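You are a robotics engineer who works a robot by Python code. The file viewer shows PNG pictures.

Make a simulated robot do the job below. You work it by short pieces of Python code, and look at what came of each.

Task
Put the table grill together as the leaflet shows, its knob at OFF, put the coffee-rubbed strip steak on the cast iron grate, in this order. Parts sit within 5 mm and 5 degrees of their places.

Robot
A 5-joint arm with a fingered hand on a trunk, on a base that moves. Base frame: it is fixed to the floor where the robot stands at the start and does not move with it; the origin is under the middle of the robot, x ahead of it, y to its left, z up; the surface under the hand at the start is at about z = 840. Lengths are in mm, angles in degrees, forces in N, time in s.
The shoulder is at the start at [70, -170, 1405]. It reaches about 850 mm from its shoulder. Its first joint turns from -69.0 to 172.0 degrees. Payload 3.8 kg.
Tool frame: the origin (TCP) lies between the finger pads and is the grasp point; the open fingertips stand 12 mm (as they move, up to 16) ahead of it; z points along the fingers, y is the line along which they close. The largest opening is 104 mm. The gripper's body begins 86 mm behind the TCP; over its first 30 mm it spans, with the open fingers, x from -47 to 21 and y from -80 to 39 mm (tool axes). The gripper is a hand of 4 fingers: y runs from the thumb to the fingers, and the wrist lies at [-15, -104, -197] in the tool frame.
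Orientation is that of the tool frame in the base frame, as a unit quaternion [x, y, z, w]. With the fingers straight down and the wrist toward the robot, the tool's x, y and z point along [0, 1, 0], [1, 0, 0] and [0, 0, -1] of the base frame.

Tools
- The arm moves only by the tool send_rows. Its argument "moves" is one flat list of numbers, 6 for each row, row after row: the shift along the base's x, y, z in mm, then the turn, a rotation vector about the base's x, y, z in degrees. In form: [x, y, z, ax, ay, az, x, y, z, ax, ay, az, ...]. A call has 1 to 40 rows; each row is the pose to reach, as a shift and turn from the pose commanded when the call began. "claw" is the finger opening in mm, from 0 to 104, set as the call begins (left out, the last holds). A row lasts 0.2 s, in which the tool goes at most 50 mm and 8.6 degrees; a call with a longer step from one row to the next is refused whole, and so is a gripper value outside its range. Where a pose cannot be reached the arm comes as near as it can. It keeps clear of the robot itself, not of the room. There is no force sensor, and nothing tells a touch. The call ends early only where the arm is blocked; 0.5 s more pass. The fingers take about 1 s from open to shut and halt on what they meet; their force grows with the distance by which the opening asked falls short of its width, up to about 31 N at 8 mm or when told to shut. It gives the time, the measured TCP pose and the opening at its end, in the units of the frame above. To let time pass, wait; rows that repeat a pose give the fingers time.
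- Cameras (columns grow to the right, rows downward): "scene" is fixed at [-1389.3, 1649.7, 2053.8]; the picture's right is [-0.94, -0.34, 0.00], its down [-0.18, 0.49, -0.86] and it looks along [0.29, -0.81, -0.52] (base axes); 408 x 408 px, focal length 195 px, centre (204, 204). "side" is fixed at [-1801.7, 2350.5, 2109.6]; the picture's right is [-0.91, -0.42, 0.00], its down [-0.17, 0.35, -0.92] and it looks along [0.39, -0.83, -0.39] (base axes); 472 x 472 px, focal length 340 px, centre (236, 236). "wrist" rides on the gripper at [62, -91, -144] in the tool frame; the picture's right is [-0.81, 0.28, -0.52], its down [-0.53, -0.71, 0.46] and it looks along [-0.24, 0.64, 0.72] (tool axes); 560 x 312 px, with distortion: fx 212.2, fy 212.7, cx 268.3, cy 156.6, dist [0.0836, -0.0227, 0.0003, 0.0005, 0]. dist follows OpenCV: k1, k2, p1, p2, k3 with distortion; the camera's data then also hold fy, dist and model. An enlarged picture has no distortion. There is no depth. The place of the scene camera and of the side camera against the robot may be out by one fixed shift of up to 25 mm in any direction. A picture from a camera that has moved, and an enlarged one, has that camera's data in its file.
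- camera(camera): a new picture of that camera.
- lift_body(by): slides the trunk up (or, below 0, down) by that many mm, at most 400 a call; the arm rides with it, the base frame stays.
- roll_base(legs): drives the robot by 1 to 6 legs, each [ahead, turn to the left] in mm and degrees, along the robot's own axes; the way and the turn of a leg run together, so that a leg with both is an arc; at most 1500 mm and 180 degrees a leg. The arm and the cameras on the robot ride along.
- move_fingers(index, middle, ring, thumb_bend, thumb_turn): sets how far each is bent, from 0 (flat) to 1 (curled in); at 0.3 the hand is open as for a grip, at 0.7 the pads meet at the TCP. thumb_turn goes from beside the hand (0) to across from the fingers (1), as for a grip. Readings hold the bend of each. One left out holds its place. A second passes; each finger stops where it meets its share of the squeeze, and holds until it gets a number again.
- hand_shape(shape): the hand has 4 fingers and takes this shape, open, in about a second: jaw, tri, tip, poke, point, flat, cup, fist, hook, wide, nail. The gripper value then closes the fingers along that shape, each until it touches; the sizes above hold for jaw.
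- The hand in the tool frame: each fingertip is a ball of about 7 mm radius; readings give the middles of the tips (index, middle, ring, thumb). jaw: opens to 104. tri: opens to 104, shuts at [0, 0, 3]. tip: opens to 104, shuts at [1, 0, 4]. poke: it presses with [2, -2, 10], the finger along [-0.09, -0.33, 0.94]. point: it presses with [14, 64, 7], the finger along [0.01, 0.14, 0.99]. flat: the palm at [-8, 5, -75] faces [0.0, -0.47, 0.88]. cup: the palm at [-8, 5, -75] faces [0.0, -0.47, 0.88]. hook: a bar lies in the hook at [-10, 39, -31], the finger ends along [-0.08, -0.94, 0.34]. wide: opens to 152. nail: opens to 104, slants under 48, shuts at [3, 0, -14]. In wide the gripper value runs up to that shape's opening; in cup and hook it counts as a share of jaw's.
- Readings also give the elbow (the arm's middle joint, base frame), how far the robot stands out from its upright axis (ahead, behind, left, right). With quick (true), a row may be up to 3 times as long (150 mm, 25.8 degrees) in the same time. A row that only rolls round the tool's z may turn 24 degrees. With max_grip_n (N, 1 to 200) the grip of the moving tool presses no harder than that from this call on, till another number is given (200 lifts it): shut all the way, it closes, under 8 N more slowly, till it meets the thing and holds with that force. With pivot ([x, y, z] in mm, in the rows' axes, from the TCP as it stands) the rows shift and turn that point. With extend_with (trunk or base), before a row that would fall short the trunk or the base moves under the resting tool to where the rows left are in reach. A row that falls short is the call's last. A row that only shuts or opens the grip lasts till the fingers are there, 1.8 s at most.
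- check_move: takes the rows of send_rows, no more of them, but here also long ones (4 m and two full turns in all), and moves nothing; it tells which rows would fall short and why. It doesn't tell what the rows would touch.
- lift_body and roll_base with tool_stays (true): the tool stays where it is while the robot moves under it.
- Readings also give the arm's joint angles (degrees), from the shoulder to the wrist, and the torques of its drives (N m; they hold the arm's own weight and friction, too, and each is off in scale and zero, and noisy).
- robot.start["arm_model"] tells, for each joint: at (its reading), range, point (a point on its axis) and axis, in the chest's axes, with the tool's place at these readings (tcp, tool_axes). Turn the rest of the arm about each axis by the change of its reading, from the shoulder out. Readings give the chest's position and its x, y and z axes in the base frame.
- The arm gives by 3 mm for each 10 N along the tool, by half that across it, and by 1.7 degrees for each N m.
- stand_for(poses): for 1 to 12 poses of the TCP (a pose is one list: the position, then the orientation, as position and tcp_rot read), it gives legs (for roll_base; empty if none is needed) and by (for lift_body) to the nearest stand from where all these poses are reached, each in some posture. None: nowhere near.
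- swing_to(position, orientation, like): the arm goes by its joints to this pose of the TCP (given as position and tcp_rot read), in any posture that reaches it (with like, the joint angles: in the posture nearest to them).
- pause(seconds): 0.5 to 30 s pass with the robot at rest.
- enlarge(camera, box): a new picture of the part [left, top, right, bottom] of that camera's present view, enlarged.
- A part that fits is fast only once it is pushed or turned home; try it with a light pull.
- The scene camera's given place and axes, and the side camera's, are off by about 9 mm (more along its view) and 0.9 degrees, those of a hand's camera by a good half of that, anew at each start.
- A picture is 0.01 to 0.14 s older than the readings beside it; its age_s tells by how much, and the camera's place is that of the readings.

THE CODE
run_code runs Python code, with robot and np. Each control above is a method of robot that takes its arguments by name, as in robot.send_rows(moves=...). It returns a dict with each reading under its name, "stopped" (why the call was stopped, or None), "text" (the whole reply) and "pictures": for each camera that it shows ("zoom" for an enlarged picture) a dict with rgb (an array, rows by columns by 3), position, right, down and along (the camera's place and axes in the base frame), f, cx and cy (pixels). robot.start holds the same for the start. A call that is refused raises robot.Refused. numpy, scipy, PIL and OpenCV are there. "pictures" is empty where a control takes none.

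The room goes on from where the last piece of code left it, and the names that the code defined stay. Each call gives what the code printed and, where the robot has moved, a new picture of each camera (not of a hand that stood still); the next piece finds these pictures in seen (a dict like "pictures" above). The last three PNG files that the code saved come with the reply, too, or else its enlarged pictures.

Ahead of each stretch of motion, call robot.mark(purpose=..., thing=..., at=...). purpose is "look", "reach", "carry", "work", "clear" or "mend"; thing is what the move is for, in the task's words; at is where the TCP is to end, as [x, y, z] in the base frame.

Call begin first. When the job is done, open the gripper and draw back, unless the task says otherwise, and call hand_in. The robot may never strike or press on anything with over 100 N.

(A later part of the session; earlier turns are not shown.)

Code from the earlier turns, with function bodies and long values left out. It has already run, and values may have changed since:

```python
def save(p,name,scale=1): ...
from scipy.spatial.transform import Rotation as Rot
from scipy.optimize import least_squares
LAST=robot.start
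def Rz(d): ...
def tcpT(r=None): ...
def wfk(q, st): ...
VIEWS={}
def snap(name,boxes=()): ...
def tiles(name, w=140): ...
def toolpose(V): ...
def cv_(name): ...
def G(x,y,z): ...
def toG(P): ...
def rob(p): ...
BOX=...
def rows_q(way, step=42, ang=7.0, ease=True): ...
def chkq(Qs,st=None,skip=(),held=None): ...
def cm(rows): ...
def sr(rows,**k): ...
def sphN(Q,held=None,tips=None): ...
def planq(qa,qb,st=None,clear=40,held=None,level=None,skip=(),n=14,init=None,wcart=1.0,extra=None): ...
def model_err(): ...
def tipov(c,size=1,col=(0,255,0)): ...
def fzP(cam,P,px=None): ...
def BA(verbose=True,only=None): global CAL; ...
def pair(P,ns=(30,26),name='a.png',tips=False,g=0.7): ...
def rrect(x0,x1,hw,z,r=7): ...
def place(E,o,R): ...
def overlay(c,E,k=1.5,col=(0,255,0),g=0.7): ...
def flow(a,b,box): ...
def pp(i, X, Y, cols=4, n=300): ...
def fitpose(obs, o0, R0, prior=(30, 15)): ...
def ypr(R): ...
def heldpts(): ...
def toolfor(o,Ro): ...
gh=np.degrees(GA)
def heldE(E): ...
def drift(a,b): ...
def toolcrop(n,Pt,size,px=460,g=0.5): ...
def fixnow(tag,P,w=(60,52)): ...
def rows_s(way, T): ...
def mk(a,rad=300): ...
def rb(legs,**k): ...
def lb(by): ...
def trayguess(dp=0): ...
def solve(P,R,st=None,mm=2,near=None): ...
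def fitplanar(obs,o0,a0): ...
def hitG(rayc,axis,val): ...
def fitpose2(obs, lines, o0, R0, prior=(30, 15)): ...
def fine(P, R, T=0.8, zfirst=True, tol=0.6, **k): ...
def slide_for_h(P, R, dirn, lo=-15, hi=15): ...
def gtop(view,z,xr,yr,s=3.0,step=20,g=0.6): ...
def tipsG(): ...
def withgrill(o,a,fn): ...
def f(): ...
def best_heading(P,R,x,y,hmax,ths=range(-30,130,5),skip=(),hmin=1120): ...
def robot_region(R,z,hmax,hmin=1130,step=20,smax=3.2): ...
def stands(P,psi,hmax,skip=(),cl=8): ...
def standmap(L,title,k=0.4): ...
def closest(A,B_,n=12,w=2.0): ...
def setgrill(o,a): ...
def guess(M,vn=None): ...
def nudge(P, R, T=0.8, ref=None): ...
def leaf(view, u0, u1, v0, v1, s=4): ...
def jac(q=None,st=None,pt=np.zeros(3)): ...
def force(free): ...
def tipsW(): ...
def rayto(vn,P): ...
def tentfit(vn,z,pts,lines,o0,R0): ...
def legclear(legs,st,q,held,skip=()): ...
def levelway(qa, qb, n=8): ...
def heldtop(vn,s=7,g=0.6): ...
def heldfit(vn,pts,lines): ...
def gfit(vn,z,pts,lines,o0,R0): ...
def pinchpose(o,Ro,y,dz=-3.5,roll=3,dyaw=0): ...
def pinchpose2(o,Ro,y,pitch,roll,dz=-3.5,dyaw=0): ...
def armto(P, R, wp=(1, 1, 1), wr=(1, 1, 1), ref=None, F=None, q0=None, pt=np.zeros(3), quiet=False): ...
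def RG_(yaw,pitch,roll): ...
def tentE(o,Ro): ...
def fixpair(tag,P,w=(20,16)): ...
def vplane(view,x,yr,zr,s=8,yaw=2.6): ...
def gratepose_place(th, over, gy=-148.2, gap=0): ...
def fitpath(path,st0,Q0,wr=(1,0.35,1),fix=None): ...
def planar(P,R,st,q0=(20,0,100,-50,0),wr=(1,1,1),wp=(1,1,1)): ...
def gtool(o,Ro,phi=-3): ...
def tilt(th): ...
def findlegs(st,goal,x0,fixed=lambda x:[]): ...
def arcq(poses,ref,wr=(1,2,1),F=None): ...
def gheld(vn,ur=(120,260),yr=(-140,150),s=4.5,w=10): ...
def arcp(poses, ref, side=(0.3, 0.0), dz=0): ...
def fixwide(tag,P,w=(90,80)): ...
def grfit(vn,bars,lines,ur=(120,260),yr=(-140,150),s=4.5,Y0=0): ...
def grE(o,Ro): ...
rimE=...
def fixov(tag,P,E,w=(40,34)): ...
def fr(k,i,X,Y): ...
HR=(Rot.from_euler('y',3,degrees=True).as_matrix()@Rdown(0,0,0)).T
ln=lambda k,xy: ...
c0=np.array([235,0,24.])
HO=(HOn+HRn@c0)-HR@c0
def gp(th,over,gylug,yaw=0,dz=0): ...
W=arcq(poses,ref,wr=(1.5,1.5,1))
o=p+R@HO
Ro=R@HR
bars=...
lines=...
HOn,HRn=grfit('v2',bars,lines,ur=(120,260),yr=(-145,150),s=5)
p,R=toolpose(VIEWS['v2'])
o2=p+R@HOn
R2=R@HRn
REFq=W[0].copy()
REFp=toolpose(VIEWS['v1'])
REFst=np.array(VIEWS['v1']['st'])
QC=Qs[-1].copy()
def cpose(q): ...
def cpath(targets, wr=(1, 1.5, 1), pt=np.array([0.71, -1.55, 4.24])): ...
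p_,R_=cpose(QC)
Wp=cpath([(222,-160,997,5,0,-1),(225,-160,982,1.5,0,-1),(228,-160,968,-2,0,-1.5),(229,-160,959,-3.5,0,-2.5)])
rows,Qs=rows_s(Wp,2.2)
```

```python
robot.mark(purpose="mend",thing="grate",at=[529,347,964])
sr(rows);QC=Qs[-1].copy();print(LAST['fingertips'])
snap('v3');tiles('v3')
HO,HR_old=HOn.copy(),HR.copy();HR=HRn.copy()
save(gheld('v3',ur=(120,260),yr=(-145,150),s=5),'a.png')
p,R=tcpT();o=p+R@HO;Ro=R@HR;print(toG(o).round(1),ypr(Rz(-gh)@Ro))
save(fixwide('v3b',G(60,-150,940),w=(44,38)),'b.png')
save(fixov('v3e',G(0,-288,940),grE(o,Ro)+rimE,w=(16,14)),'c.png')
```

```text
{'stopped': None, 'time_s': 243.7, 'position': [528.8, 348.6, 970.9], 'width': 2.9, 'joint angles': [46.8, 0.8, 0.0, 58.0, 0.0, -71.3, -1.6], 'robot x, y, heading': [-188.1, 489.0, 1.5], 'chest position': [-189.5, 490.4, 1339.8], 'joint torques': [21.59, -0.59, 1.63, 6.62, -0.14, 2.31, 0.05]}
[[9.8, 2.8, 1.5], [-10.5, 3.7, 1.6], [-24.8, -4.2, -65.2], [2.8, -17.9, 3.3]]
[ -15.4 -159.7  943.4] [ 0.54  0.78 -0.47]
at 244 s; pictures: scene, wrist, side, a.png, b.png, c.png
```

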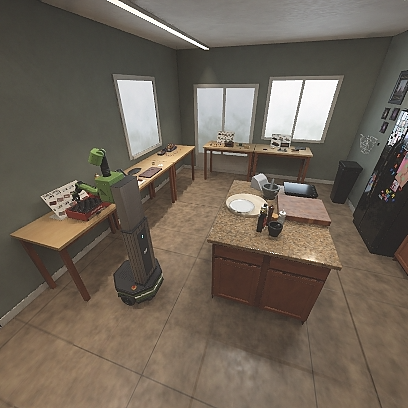

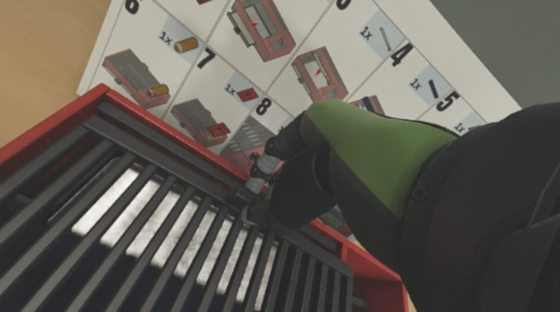

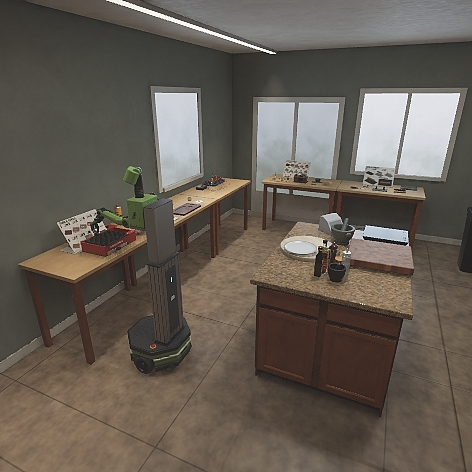

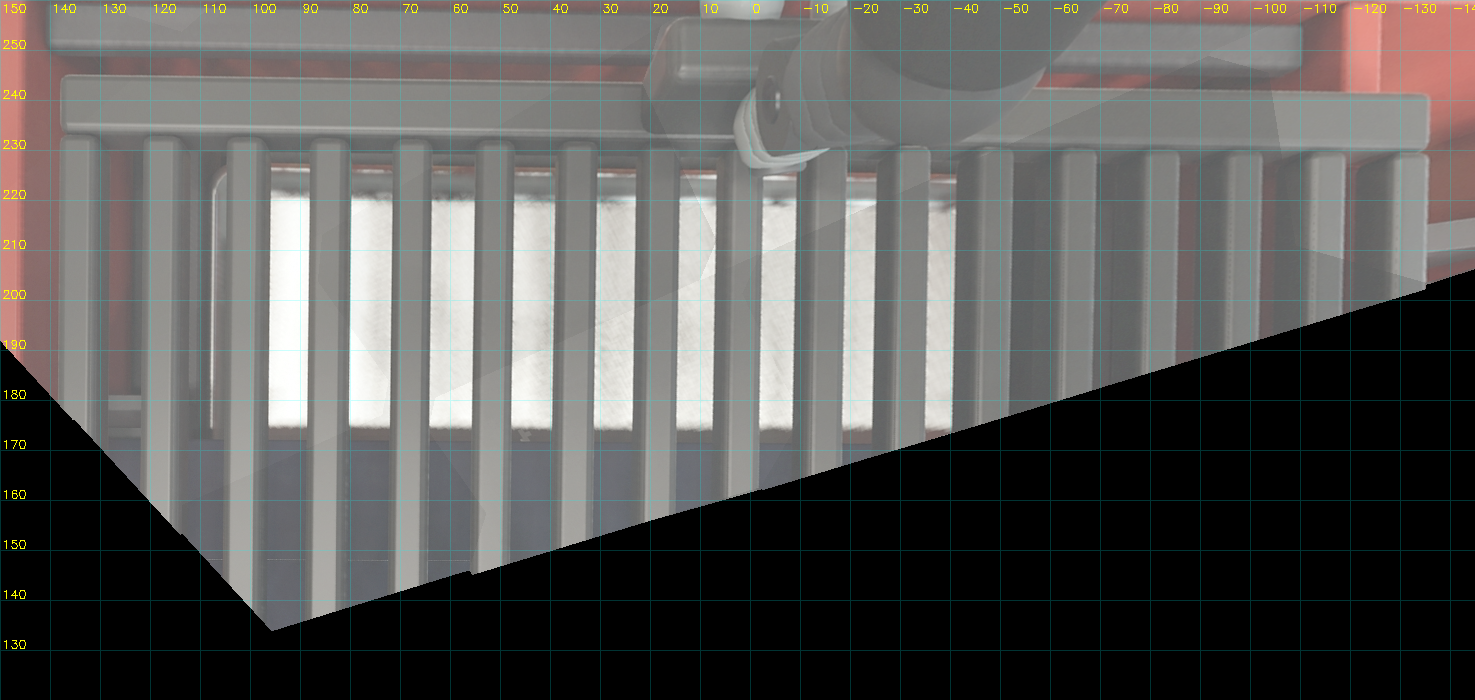

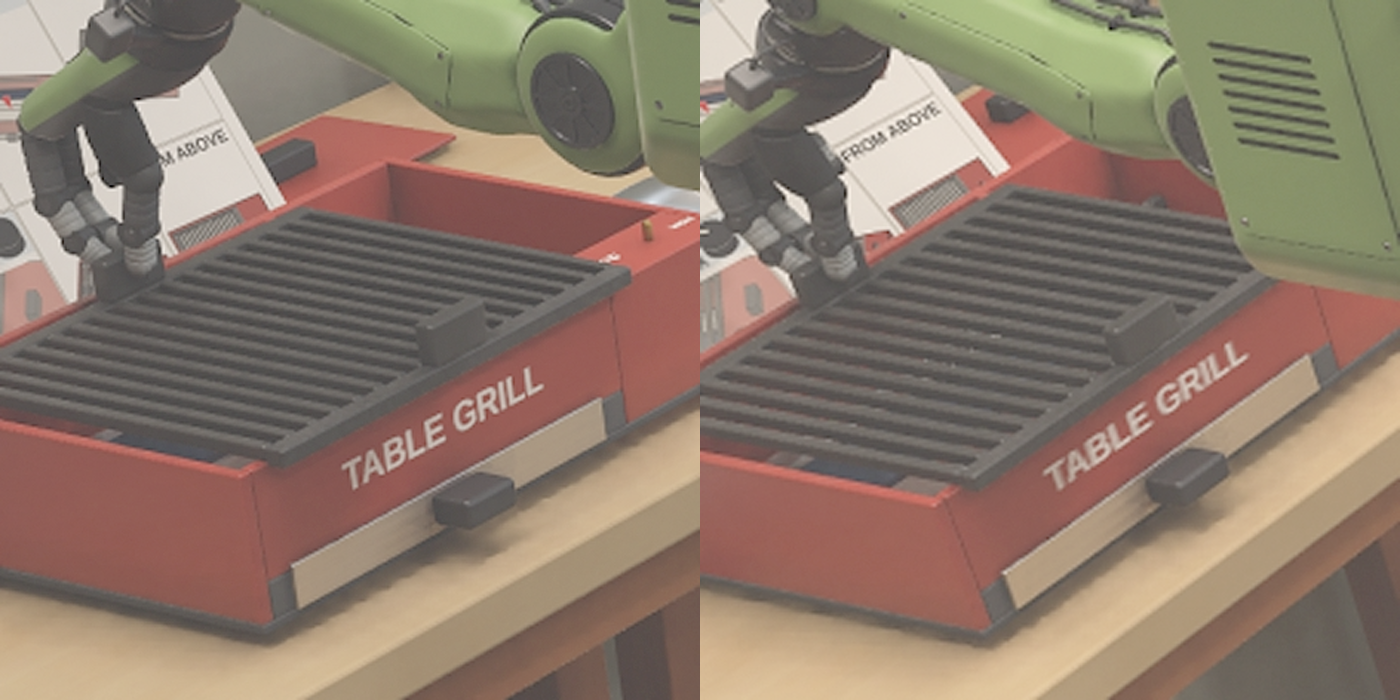

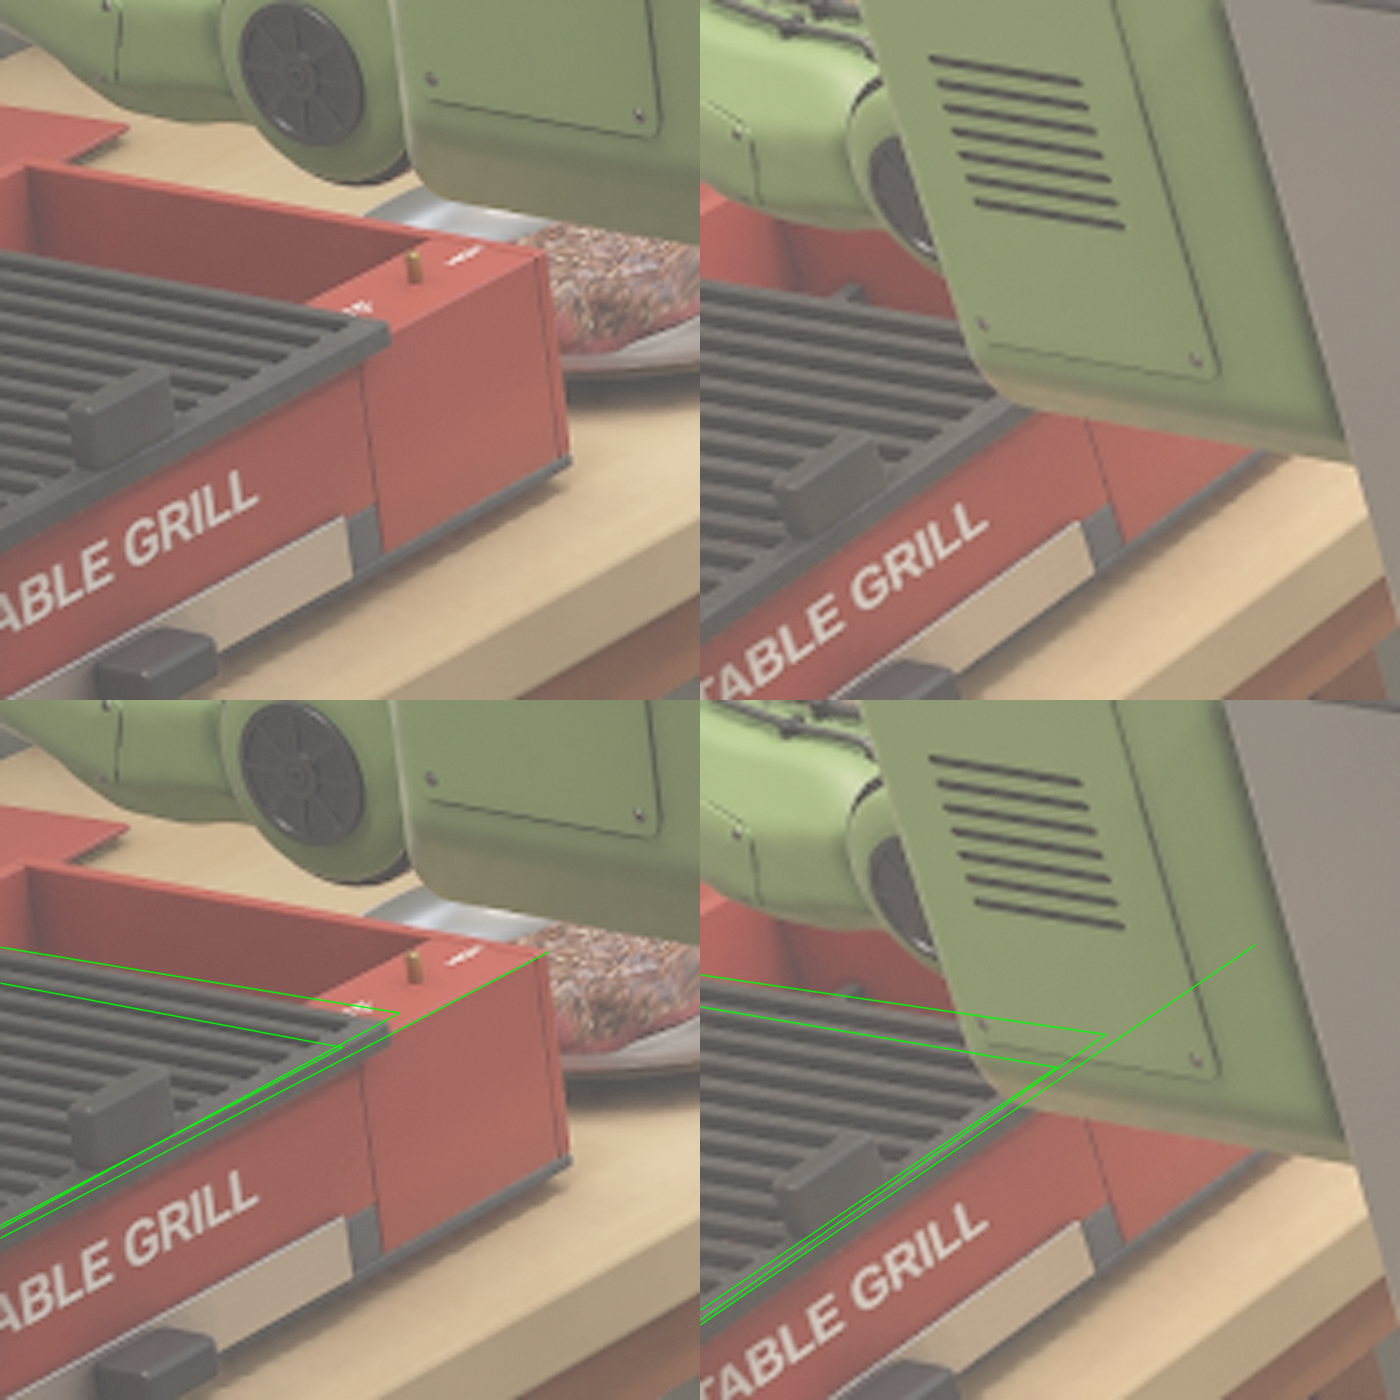

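```python
bars={0:(78,137),1:(161,138),2:(245,139),3:(328,140),4:(411,141),5:(495,142),6:(578,143),10:(912,147),11:(996,148),12:(1079,149),13:(1162,150),14:(1245,151),15:(1328,152),16:(1411,153)}
lines=[ln(0,(73,400)),ln(2,(241,600)),ln(4,(408,570)),ln(6,(574,530)),ln(16,(1409,280)),ln(12,(1076,380)),ln(14,(1243,330))]
HOn,HRn=grfit('v3',bars,lines,ur=(120,260),yr=(-145,150),s=5)
p,R=toolpose(VIEWS['v3']);o2=p+R@HOn;R2=R@HRn
for u in (0,12,240): print(u,[toG(o2+R2@[u,y,0]).round(1) for y in (137,-136.4)])
save(gtop(cv_('v3'),940,(140,280),(-420,20),s=3.5,step=10),'b.png')
save(fixov('v3c',G(0,-5,940),grE(o2,R2)+rimE,w=(16,14)),'a.png')
print(LAST['joint torques'])
```

```text
res [0.7 0.3 0.4 0.  0.4 0.2 0.5 0.2 0.1 0.  0.  0.1 0.1 0.1] [-1.2  1.   0.6 -0.8 -0.1  0.1  0.3] sd [0.19 0.1  0.31 0.12 0.37 0.07]
near edge G [ -13.3 -157.3  942.9] lug G [ 221.9 -157.3  960.6] rel. to before [ 0.2 -0.2 -0.6]
edge yaw -0.02 edge roll -0.25 tilt -0.56
tips [[245.6, 7.6, 28.2], [246.6, -12.7, 28.5], [224.9, 0.4, 27.6]]
0 [array([-13.3, -20.3, 942.3]), array([ -13.4, -293.7,  943.5])]
12 [array([ -1.3, -20.3, 942.2]), array([  -1.4, -293.7,  943.4])]
240 [array([226.7, -20.4, 940. ]), array([ 226.6, -293.8,  941.2])]
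[21.59, -0.59, 1.63, 6.62, -0.14, 2.31, 0.05]
at 244 s; pictures: b.png, a.png
```

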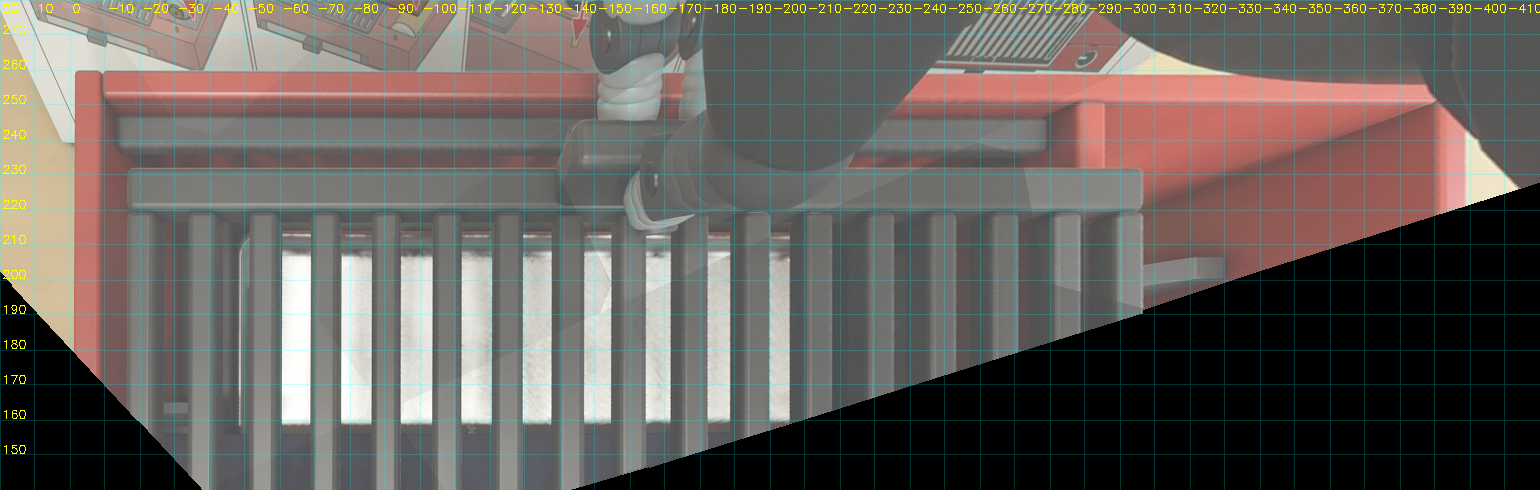

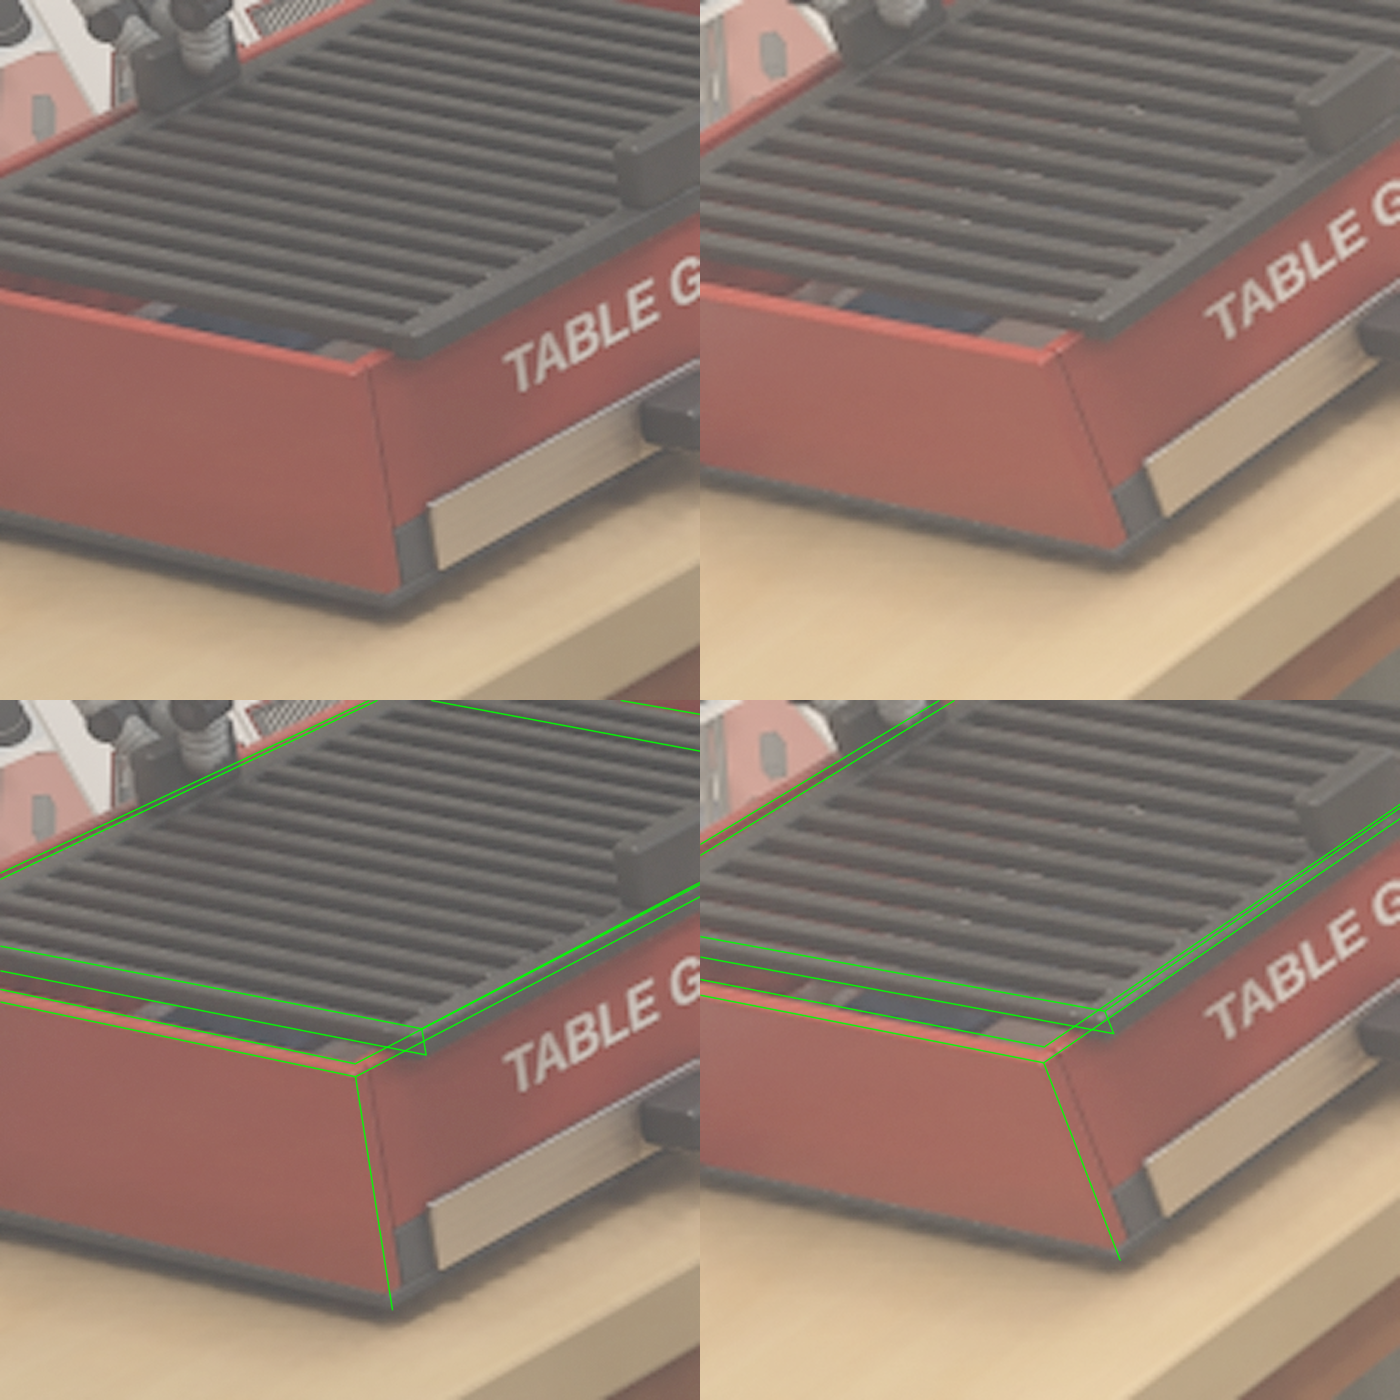

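```python
HO,HR=HOn.copy(),HRn.copy()
Wp=cpath([(229,-160,950,-4.5,0,-3.5)])
rows,Qs=rows_s(Wp,0.8);print(rows.round(1))
robot.mark(purpose="mend",thing="grate",at=[529,347,958])
sr(rows);QC=Qs[-1].copy();print(LAST['fingertips'])
snap('v4');tiles('v4')
save(gheld('v4',ur=(120,260),yr=(-145,150),s=5),'a.png')
p,R=tcpT();o=p+R@HO;Ro=R@HR;print(toG(o).round(1),ypr(Rz(-gh)@Ro))
save(fixwide('v4b',G(60,-150,940),w=(44,38)),'b.png')
save(fixpair('v4e',G(0,-288,940),w=(16,14)),'c.png')
```

```text
[ 46.9   0.8  55.1 -69.5  -2.5] [-0.  -0.   0.   1.5 -0.   0.9]
[[ 0.   0.  -1.4 -0.   0.2  0.1]
 [ 0.1  0.  -4.5 -0.2  0.5  0.2]
 [ 0.1  0.  -7.6 -0.3  0.8  0.4]
 [ 0.1  0.  -9.  -0.3  1.   0.5]]
{'stopped': None, 'time_s': 244.7, 'position': [528.7, 351.1, 962.7], 'width': 2.9, 'joint angles': [47.5, 0.7, 0.0, 55.4, 0.0, -70.2, -2.2], 'robot x, y, heading': [-187.9, 489.0, 1.6], 'chest position': [-189.0, 492.3, 1338.8], 'joint torques': [20.15, 0.73, 1.47, 5.69, -0.14, 1.6, -0.06]}
[[9.8, 2.8, 1.5], [-10.5, 3.7, 1.6], [-24.8, -4.2, -65.2], [3.0, -16.5, 3.6]]
[ -13.3 -156.1  938.7] [ 0.44  1.44 -0.44]
at 245 s; pictures: scene, wrist, side, a.png, b.png, c.png
```

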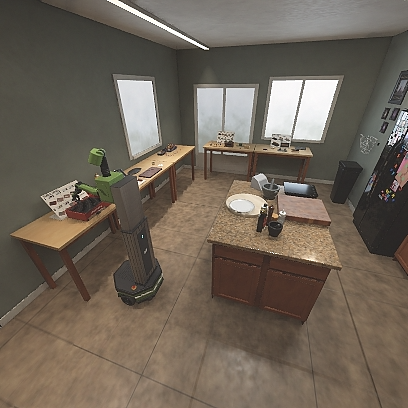

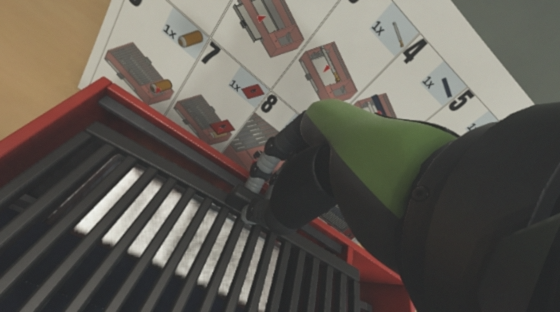

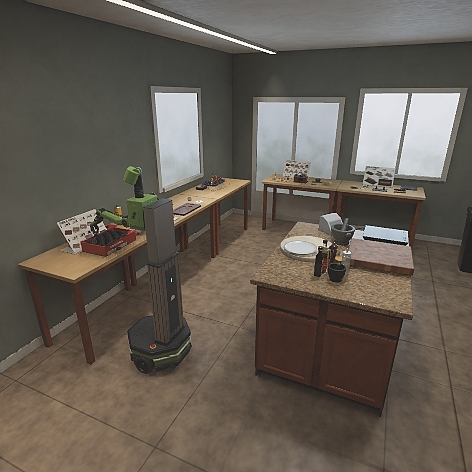

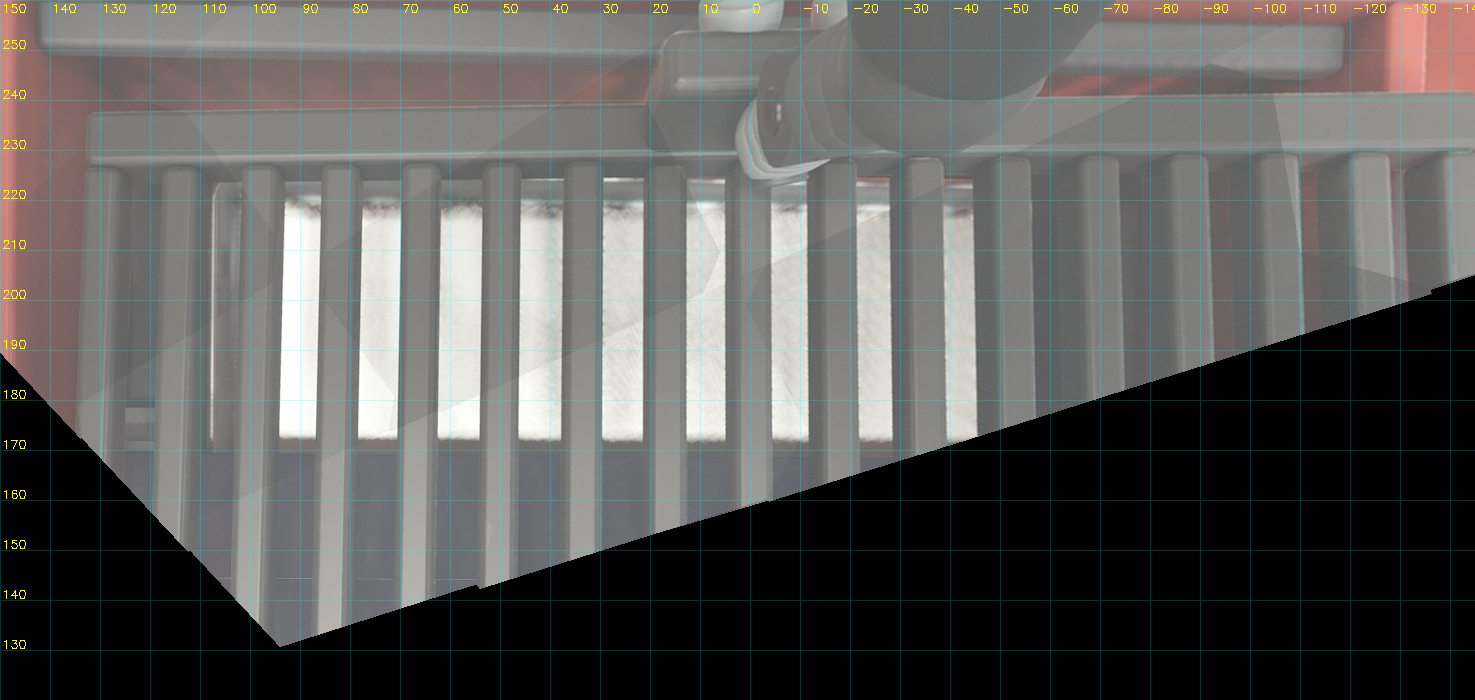

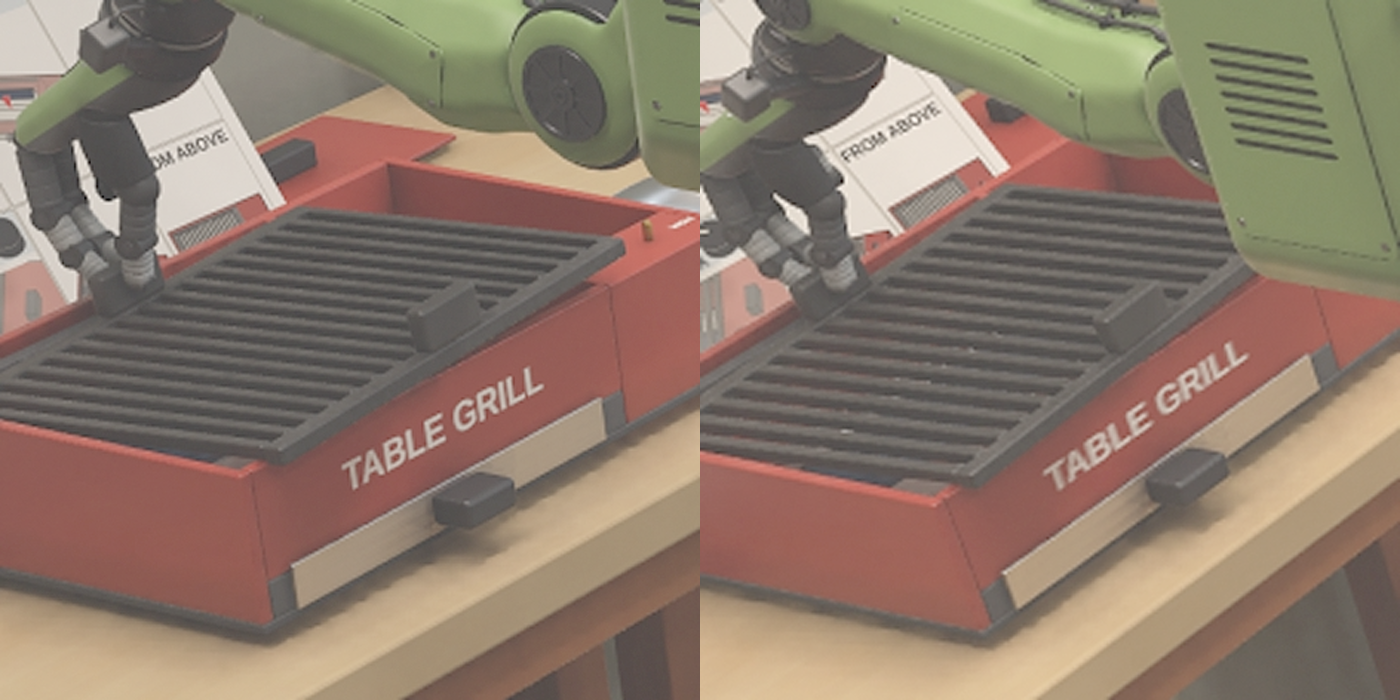

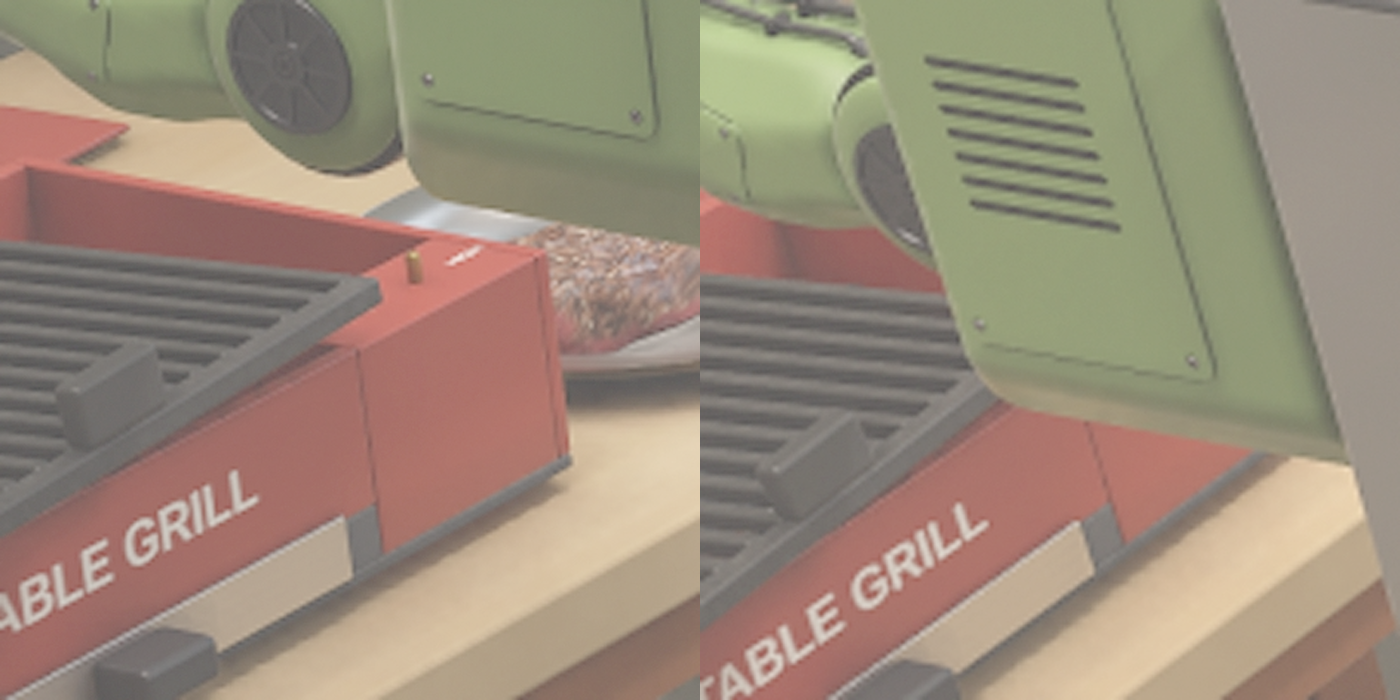

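```python
bars={0:(104,168),1:(181,167),2:(260,166),3:(340,165),4:(420,164),5:(501,163),6:(583,162),10:(924,158),11:(1011,156),12:(1099,155),13:(1189,154),14:(1279,153),15:(1370,152)}
lines=[ln(0,(94,420)),ln(2,(248,600)),ln(4,(414,570)),ln(6,(583,530)),ln(15,(1377,290)),ln(12,(1107,380)),ln(14,(1286,320))]
HOn,HRn=grfit('v4',bars,lines,ur=(120,260),yr=(-145,150),s=5)
p,R=toolpose(VIEWS['v4']);o2=p+R@HOn;R2=R@HRn
for u in (0,12,240): print(u,[toG(o2+R2@[u,y,0]).round(1) for y in (137,-136.4)])
save(gtop(cv_('v4'),940,(140,280),(-420,20),s=3.5,step=10),'b.png')
```

```text
res [0.3 0.3 0.2 0.1 0.4 0.6 0.8 0.3 0.1 0.1 0.2 0.2 0.2] [ 0.4 -0.1  0.1  0.3 -0.1  0.5 -0.1] sd [0.18 0.11 0.31 0.12 0.38 0.07]
near edge G [ -12.9 -156.1  952.3] lug G [ 222.9 -155.9  952.2] rel. to before [-3.4  3.5 -0.7]
edge yaw 0.05 edge roll -3.92 tilt -4.88
tips [[244.6, 7.3, 29.6], [245.8, -13.0, 28.8], [225.4, 0.2, 27.0]]
0 [array([-13. , -19.4, 942.9]), array([ -12.8, -292.2,  961.6])]
12 [array([ -1.1, -19.5, 941.9]), array([  -0.8, -292.2,  960.6])]
240 [array([226.1, -20.6, 922.6]), array([ 226.3, -293.4,  941.2])]
at 245 s; pictures: b.png
```

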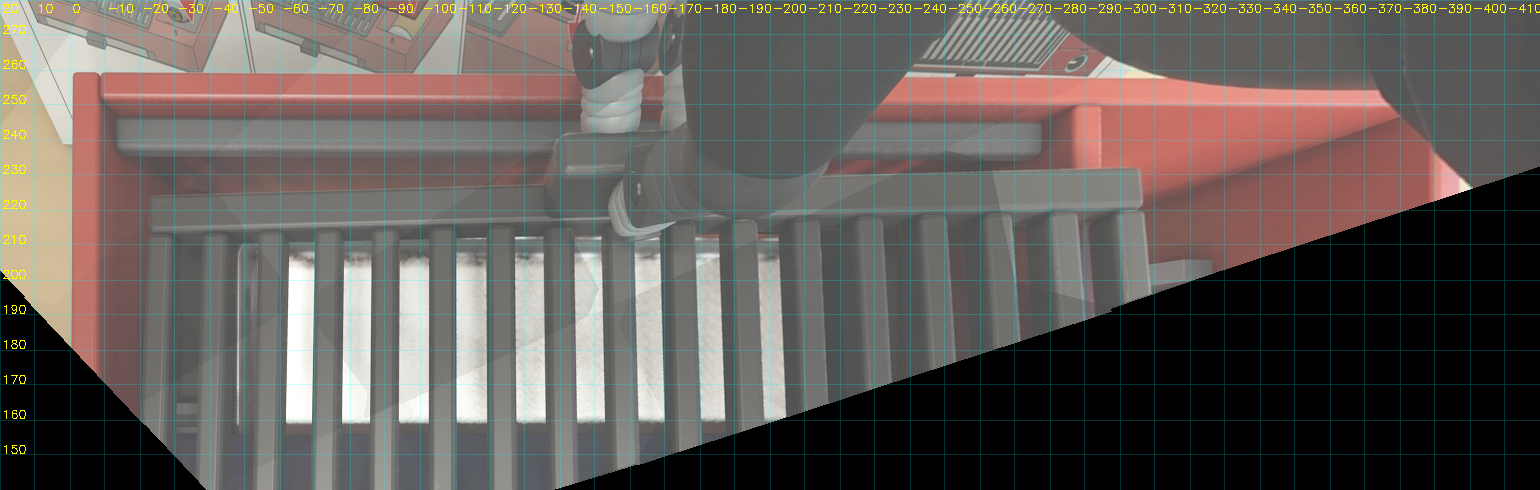

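```python
HO,HR=HOn.copy(),HRn.copy()
Wp=cpath([(233,-154,950,-4.5,1.2,-3),(236,-151,952,-4.5,1.8,-2.5),(238,-150,962,-3,1.8,-1.5),(240,-150,975,-1,1.5,0)])
rows,Qs=rows_s(Wp,2.2);print(rows.round(1))
robot.mark(purpose="mend",thing="grate",at=[540,357,980])
sr(rows);QC=Qs[-1].copy();print(LAST['fingertips'])
snap('v5');tiles('v5')
HR=HR_old.copy();HO=HOn+HRn@c0-HR@c0
save(gheld('v5',ur=(120,260),yr=(-145,150),s=5),'a.png')
save(fixwide('v5b',G(60,-150,940),w=(44,38)),'b.png')
save(fixpair('v5e',G(0,-5,940),w=(16,14)),'c.png')
```

```text
[ 47.9   0.3  53.2 -68.6  -3.2] [-0.  -0.   0.   1.1 -0.   0.6]
[ 48.8   0.1  51.9 -68.2  -3.3] [-0.  -0.   0.   0.6 -0.   0.4]
[ 48.1   0.   54.8 -68.9  -2.7] [ 0.   0.  -0.  -0.1  0.  -0. ]
[ 47.2   0.1  58.5 -69.8  -1.6] [ 0.   0.  -0.  -1.   0.  -0.7]
[[ 0.1  0.2 -0.1 -0.  -0.   0. ]
 [ 0.7  1.3 -0.3 -0.  -0.   0.2]
 [ 2.1  3.7 -0.4 -0.  -0.   0.6]
 [ 4.5  7.   0.4  0.   0.   1. ]
 [ 6.8  9.6  2.7  0.1 -0.1  1.2]
 [ 8.1 10.2  9.9  0.4 -1.1  0.9]
 [ 9.1 10.5 15.9  0.7 -2.   0.5]
 [ 9.7 10.6 20.5  0.9 -2.7  0.2]
 [10.1 10.5 23.5  1.  -3.2 -0.1]
 [10.3 10.4 24.9  1.1 -3.4 -0.2]
 [10.3 10.4 25.1  1.1 -3.4 -0.2]]
{'stopped': None, 'time_s': 247.0, 'position': [538.9, 358.5, 980.2], 'width': 3.9, 'joint angles': [47.4, 0.1, 0.0, 58.4, 0.0, -70.0, -1.5], 'robot x, y, heading': [-188.0, 489.0, 1.5], 'chest position': [-186.5, 490.9, 1340.9], 'joint torques': [24.46, -1.25, 1.49, 8.64, -0.14, 1.2, 0.08]}
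[[6.7, 3.5, 1.2], [-7.8, 3.6, 2.1], [-24.8, -4.2, -65.2], [2.3, -16.2, 4.0]]
at 247 s; pictures: scene, wrist, side, a.png, b.png, c.png
```

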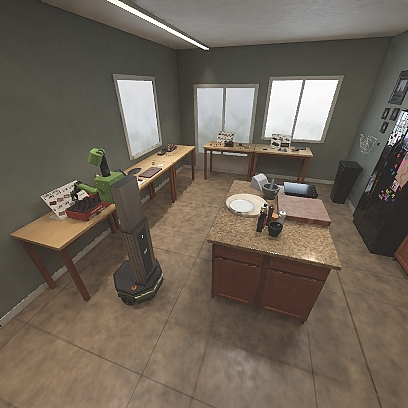

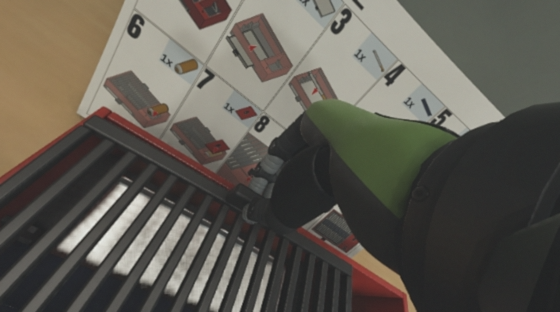

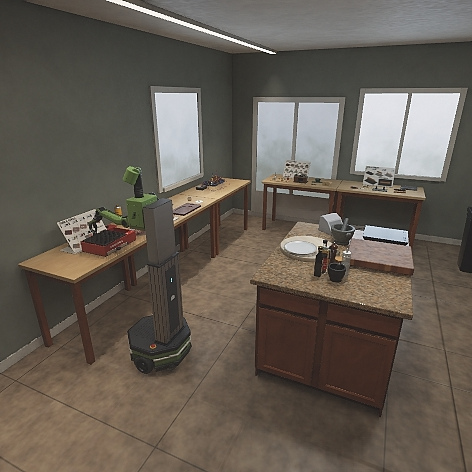

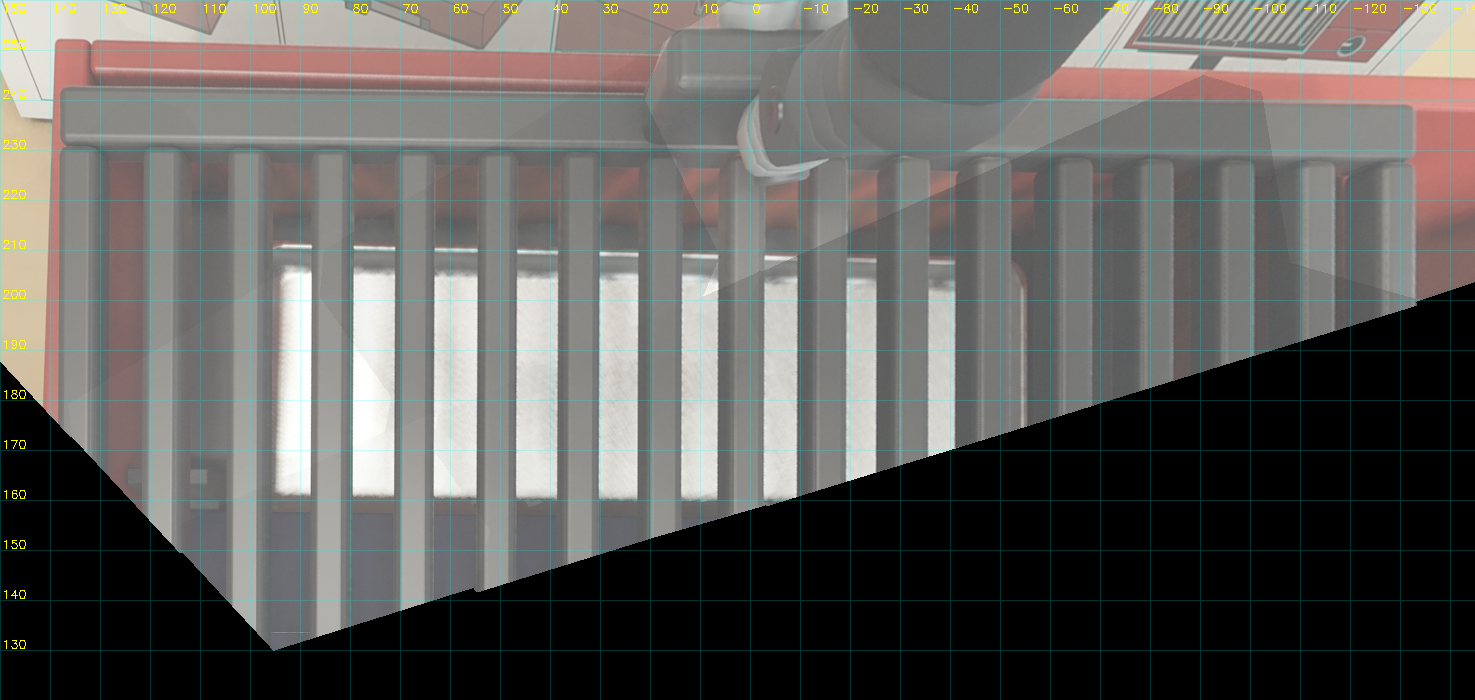

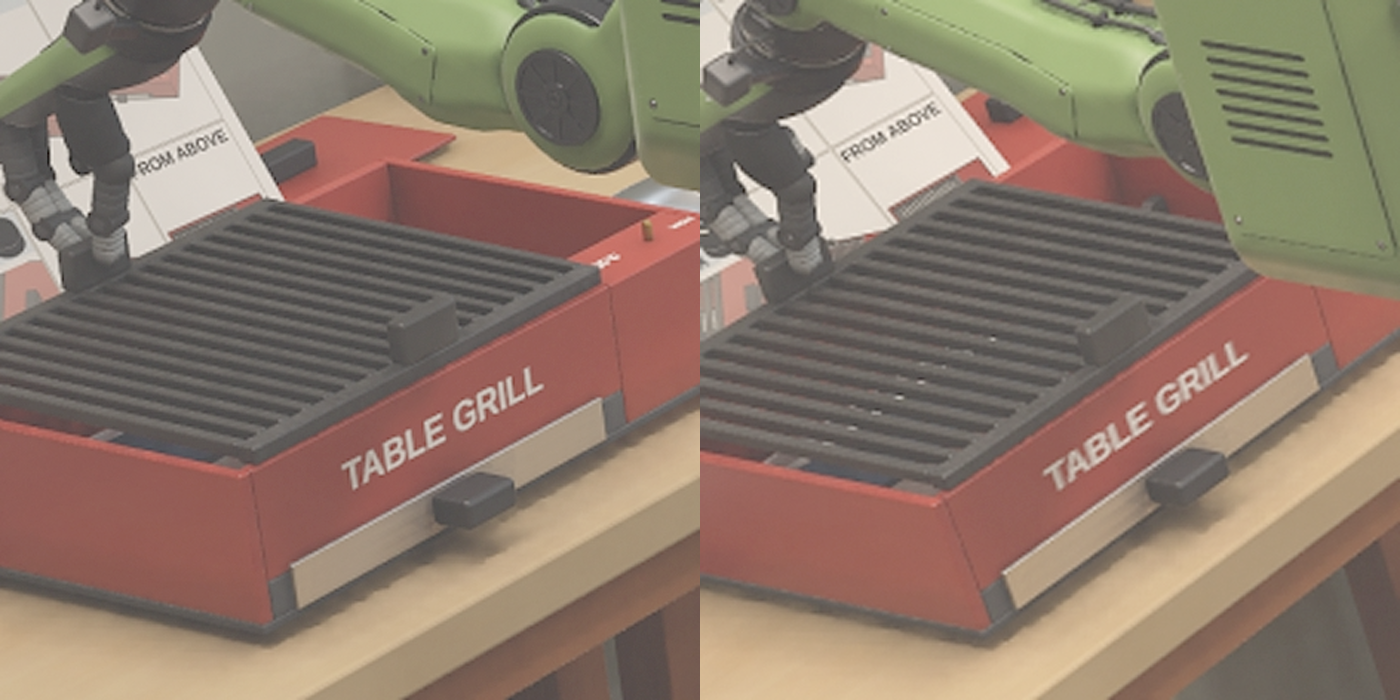

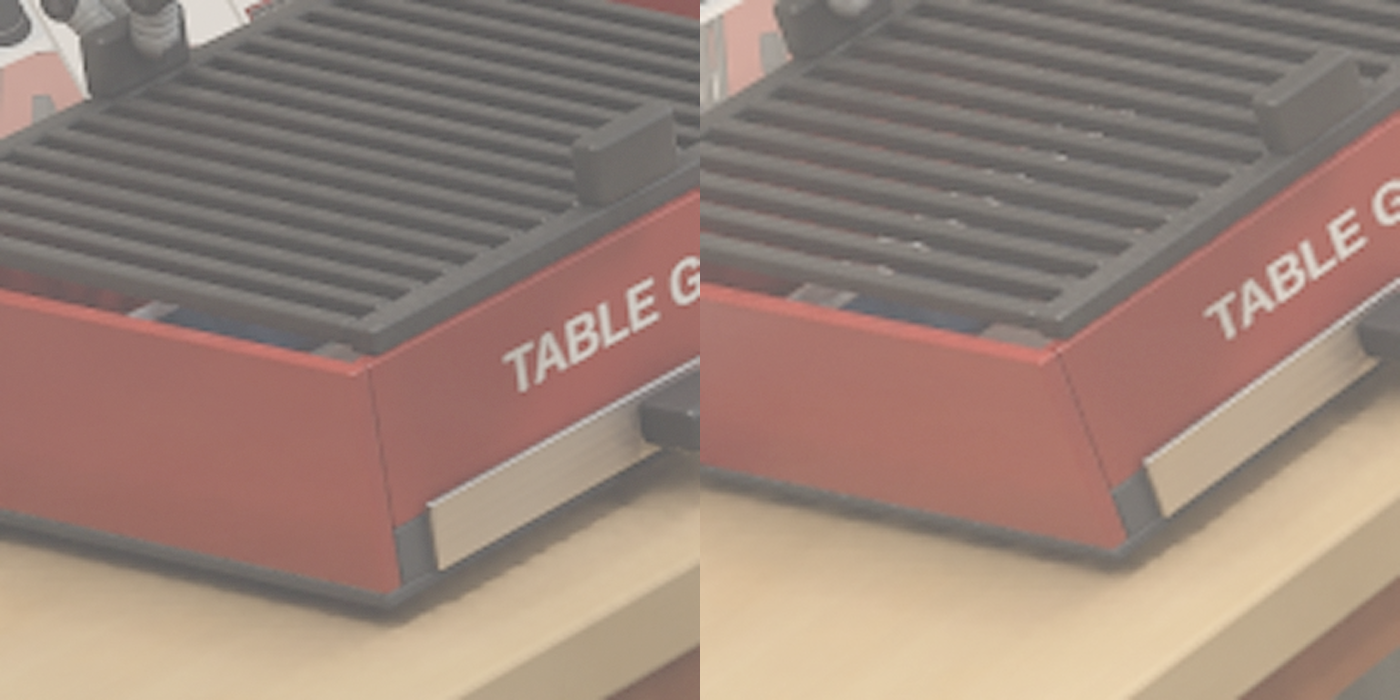

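```python
bars={0:(79,148),1:(163,148),2:(247,149),3:(331,150),4:(415,151),5:(498,152),6:(580,153),10:(911,157),11:(993,157),12:(1075,159),13:(1157,160),14:(1237,161),15:(1318,162),16:(1398,163)}
lines=[ln(0,(77,420)),ln(2,(246,600)),ln(4,(414,570)),ln(6,(580,530)),ln(16,(1401,290)),ln(12,(1076,380)),ln(14,(1239,330))]
HOn,HRn=grfit('v5',bars,lines,ur=(120,260),yr=(-145,150),s=5)
p,R=toolpose(VIEWS['v5']);o2=p+R@HOn;R2=R@HRn
for u in (0,12,240): print(u,[toG(o2+R2@[u,y,0]).round(1) for y in (137,-136.4)])
save(gtop(cv_('v5'),940,(140,280),(-420,20),s=3.5,step=10),'b.png')
save(fixov('v5c',G(0,-5,940),grE(o2,R2)+rimE,w=(12,10)),'a.png')
save(fixov('v5d',G(0,-288,940),grE(o2,R2)+rimE,w=(12,10)),'c.png')
```

```text
res [0.1 0.4 0.4 0.4 0.2 0.3 0.9 0.4 0.5 0.3 0.3 0.5 0.5 0.7] [-0.1  1.   0.7 -0.6  0.5  0.3  0.4] sd [0.2  0.1  0.31 0.12 0.37 0.07]
near edge G [   0.8 -150.4  943.3] lug G [ 235.3 -147.8  968.4] rel. to before [ 0.9  0.4 -0.2]
edge yaw 0.64 edge roll -0.07 tilt 1.25
tips [[244.6, 4.4, 29.6], [244.7, -10.1, 28.9], [224.8, -0.1, 27.7]]
0 [array([ -0.7, -13.4, 943.1]), array([   2.3, -286.8,  943.5])]
12 [array([ 11.3, -13.3, 943.4]), array([  14.3, -286.7,  943.8])]
240 [array([239.2, -10.7, 948.4]), array([ 242.3, -284.1,  948.7])]
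at 247 s; pictures: b.png, a.png, c.png
```

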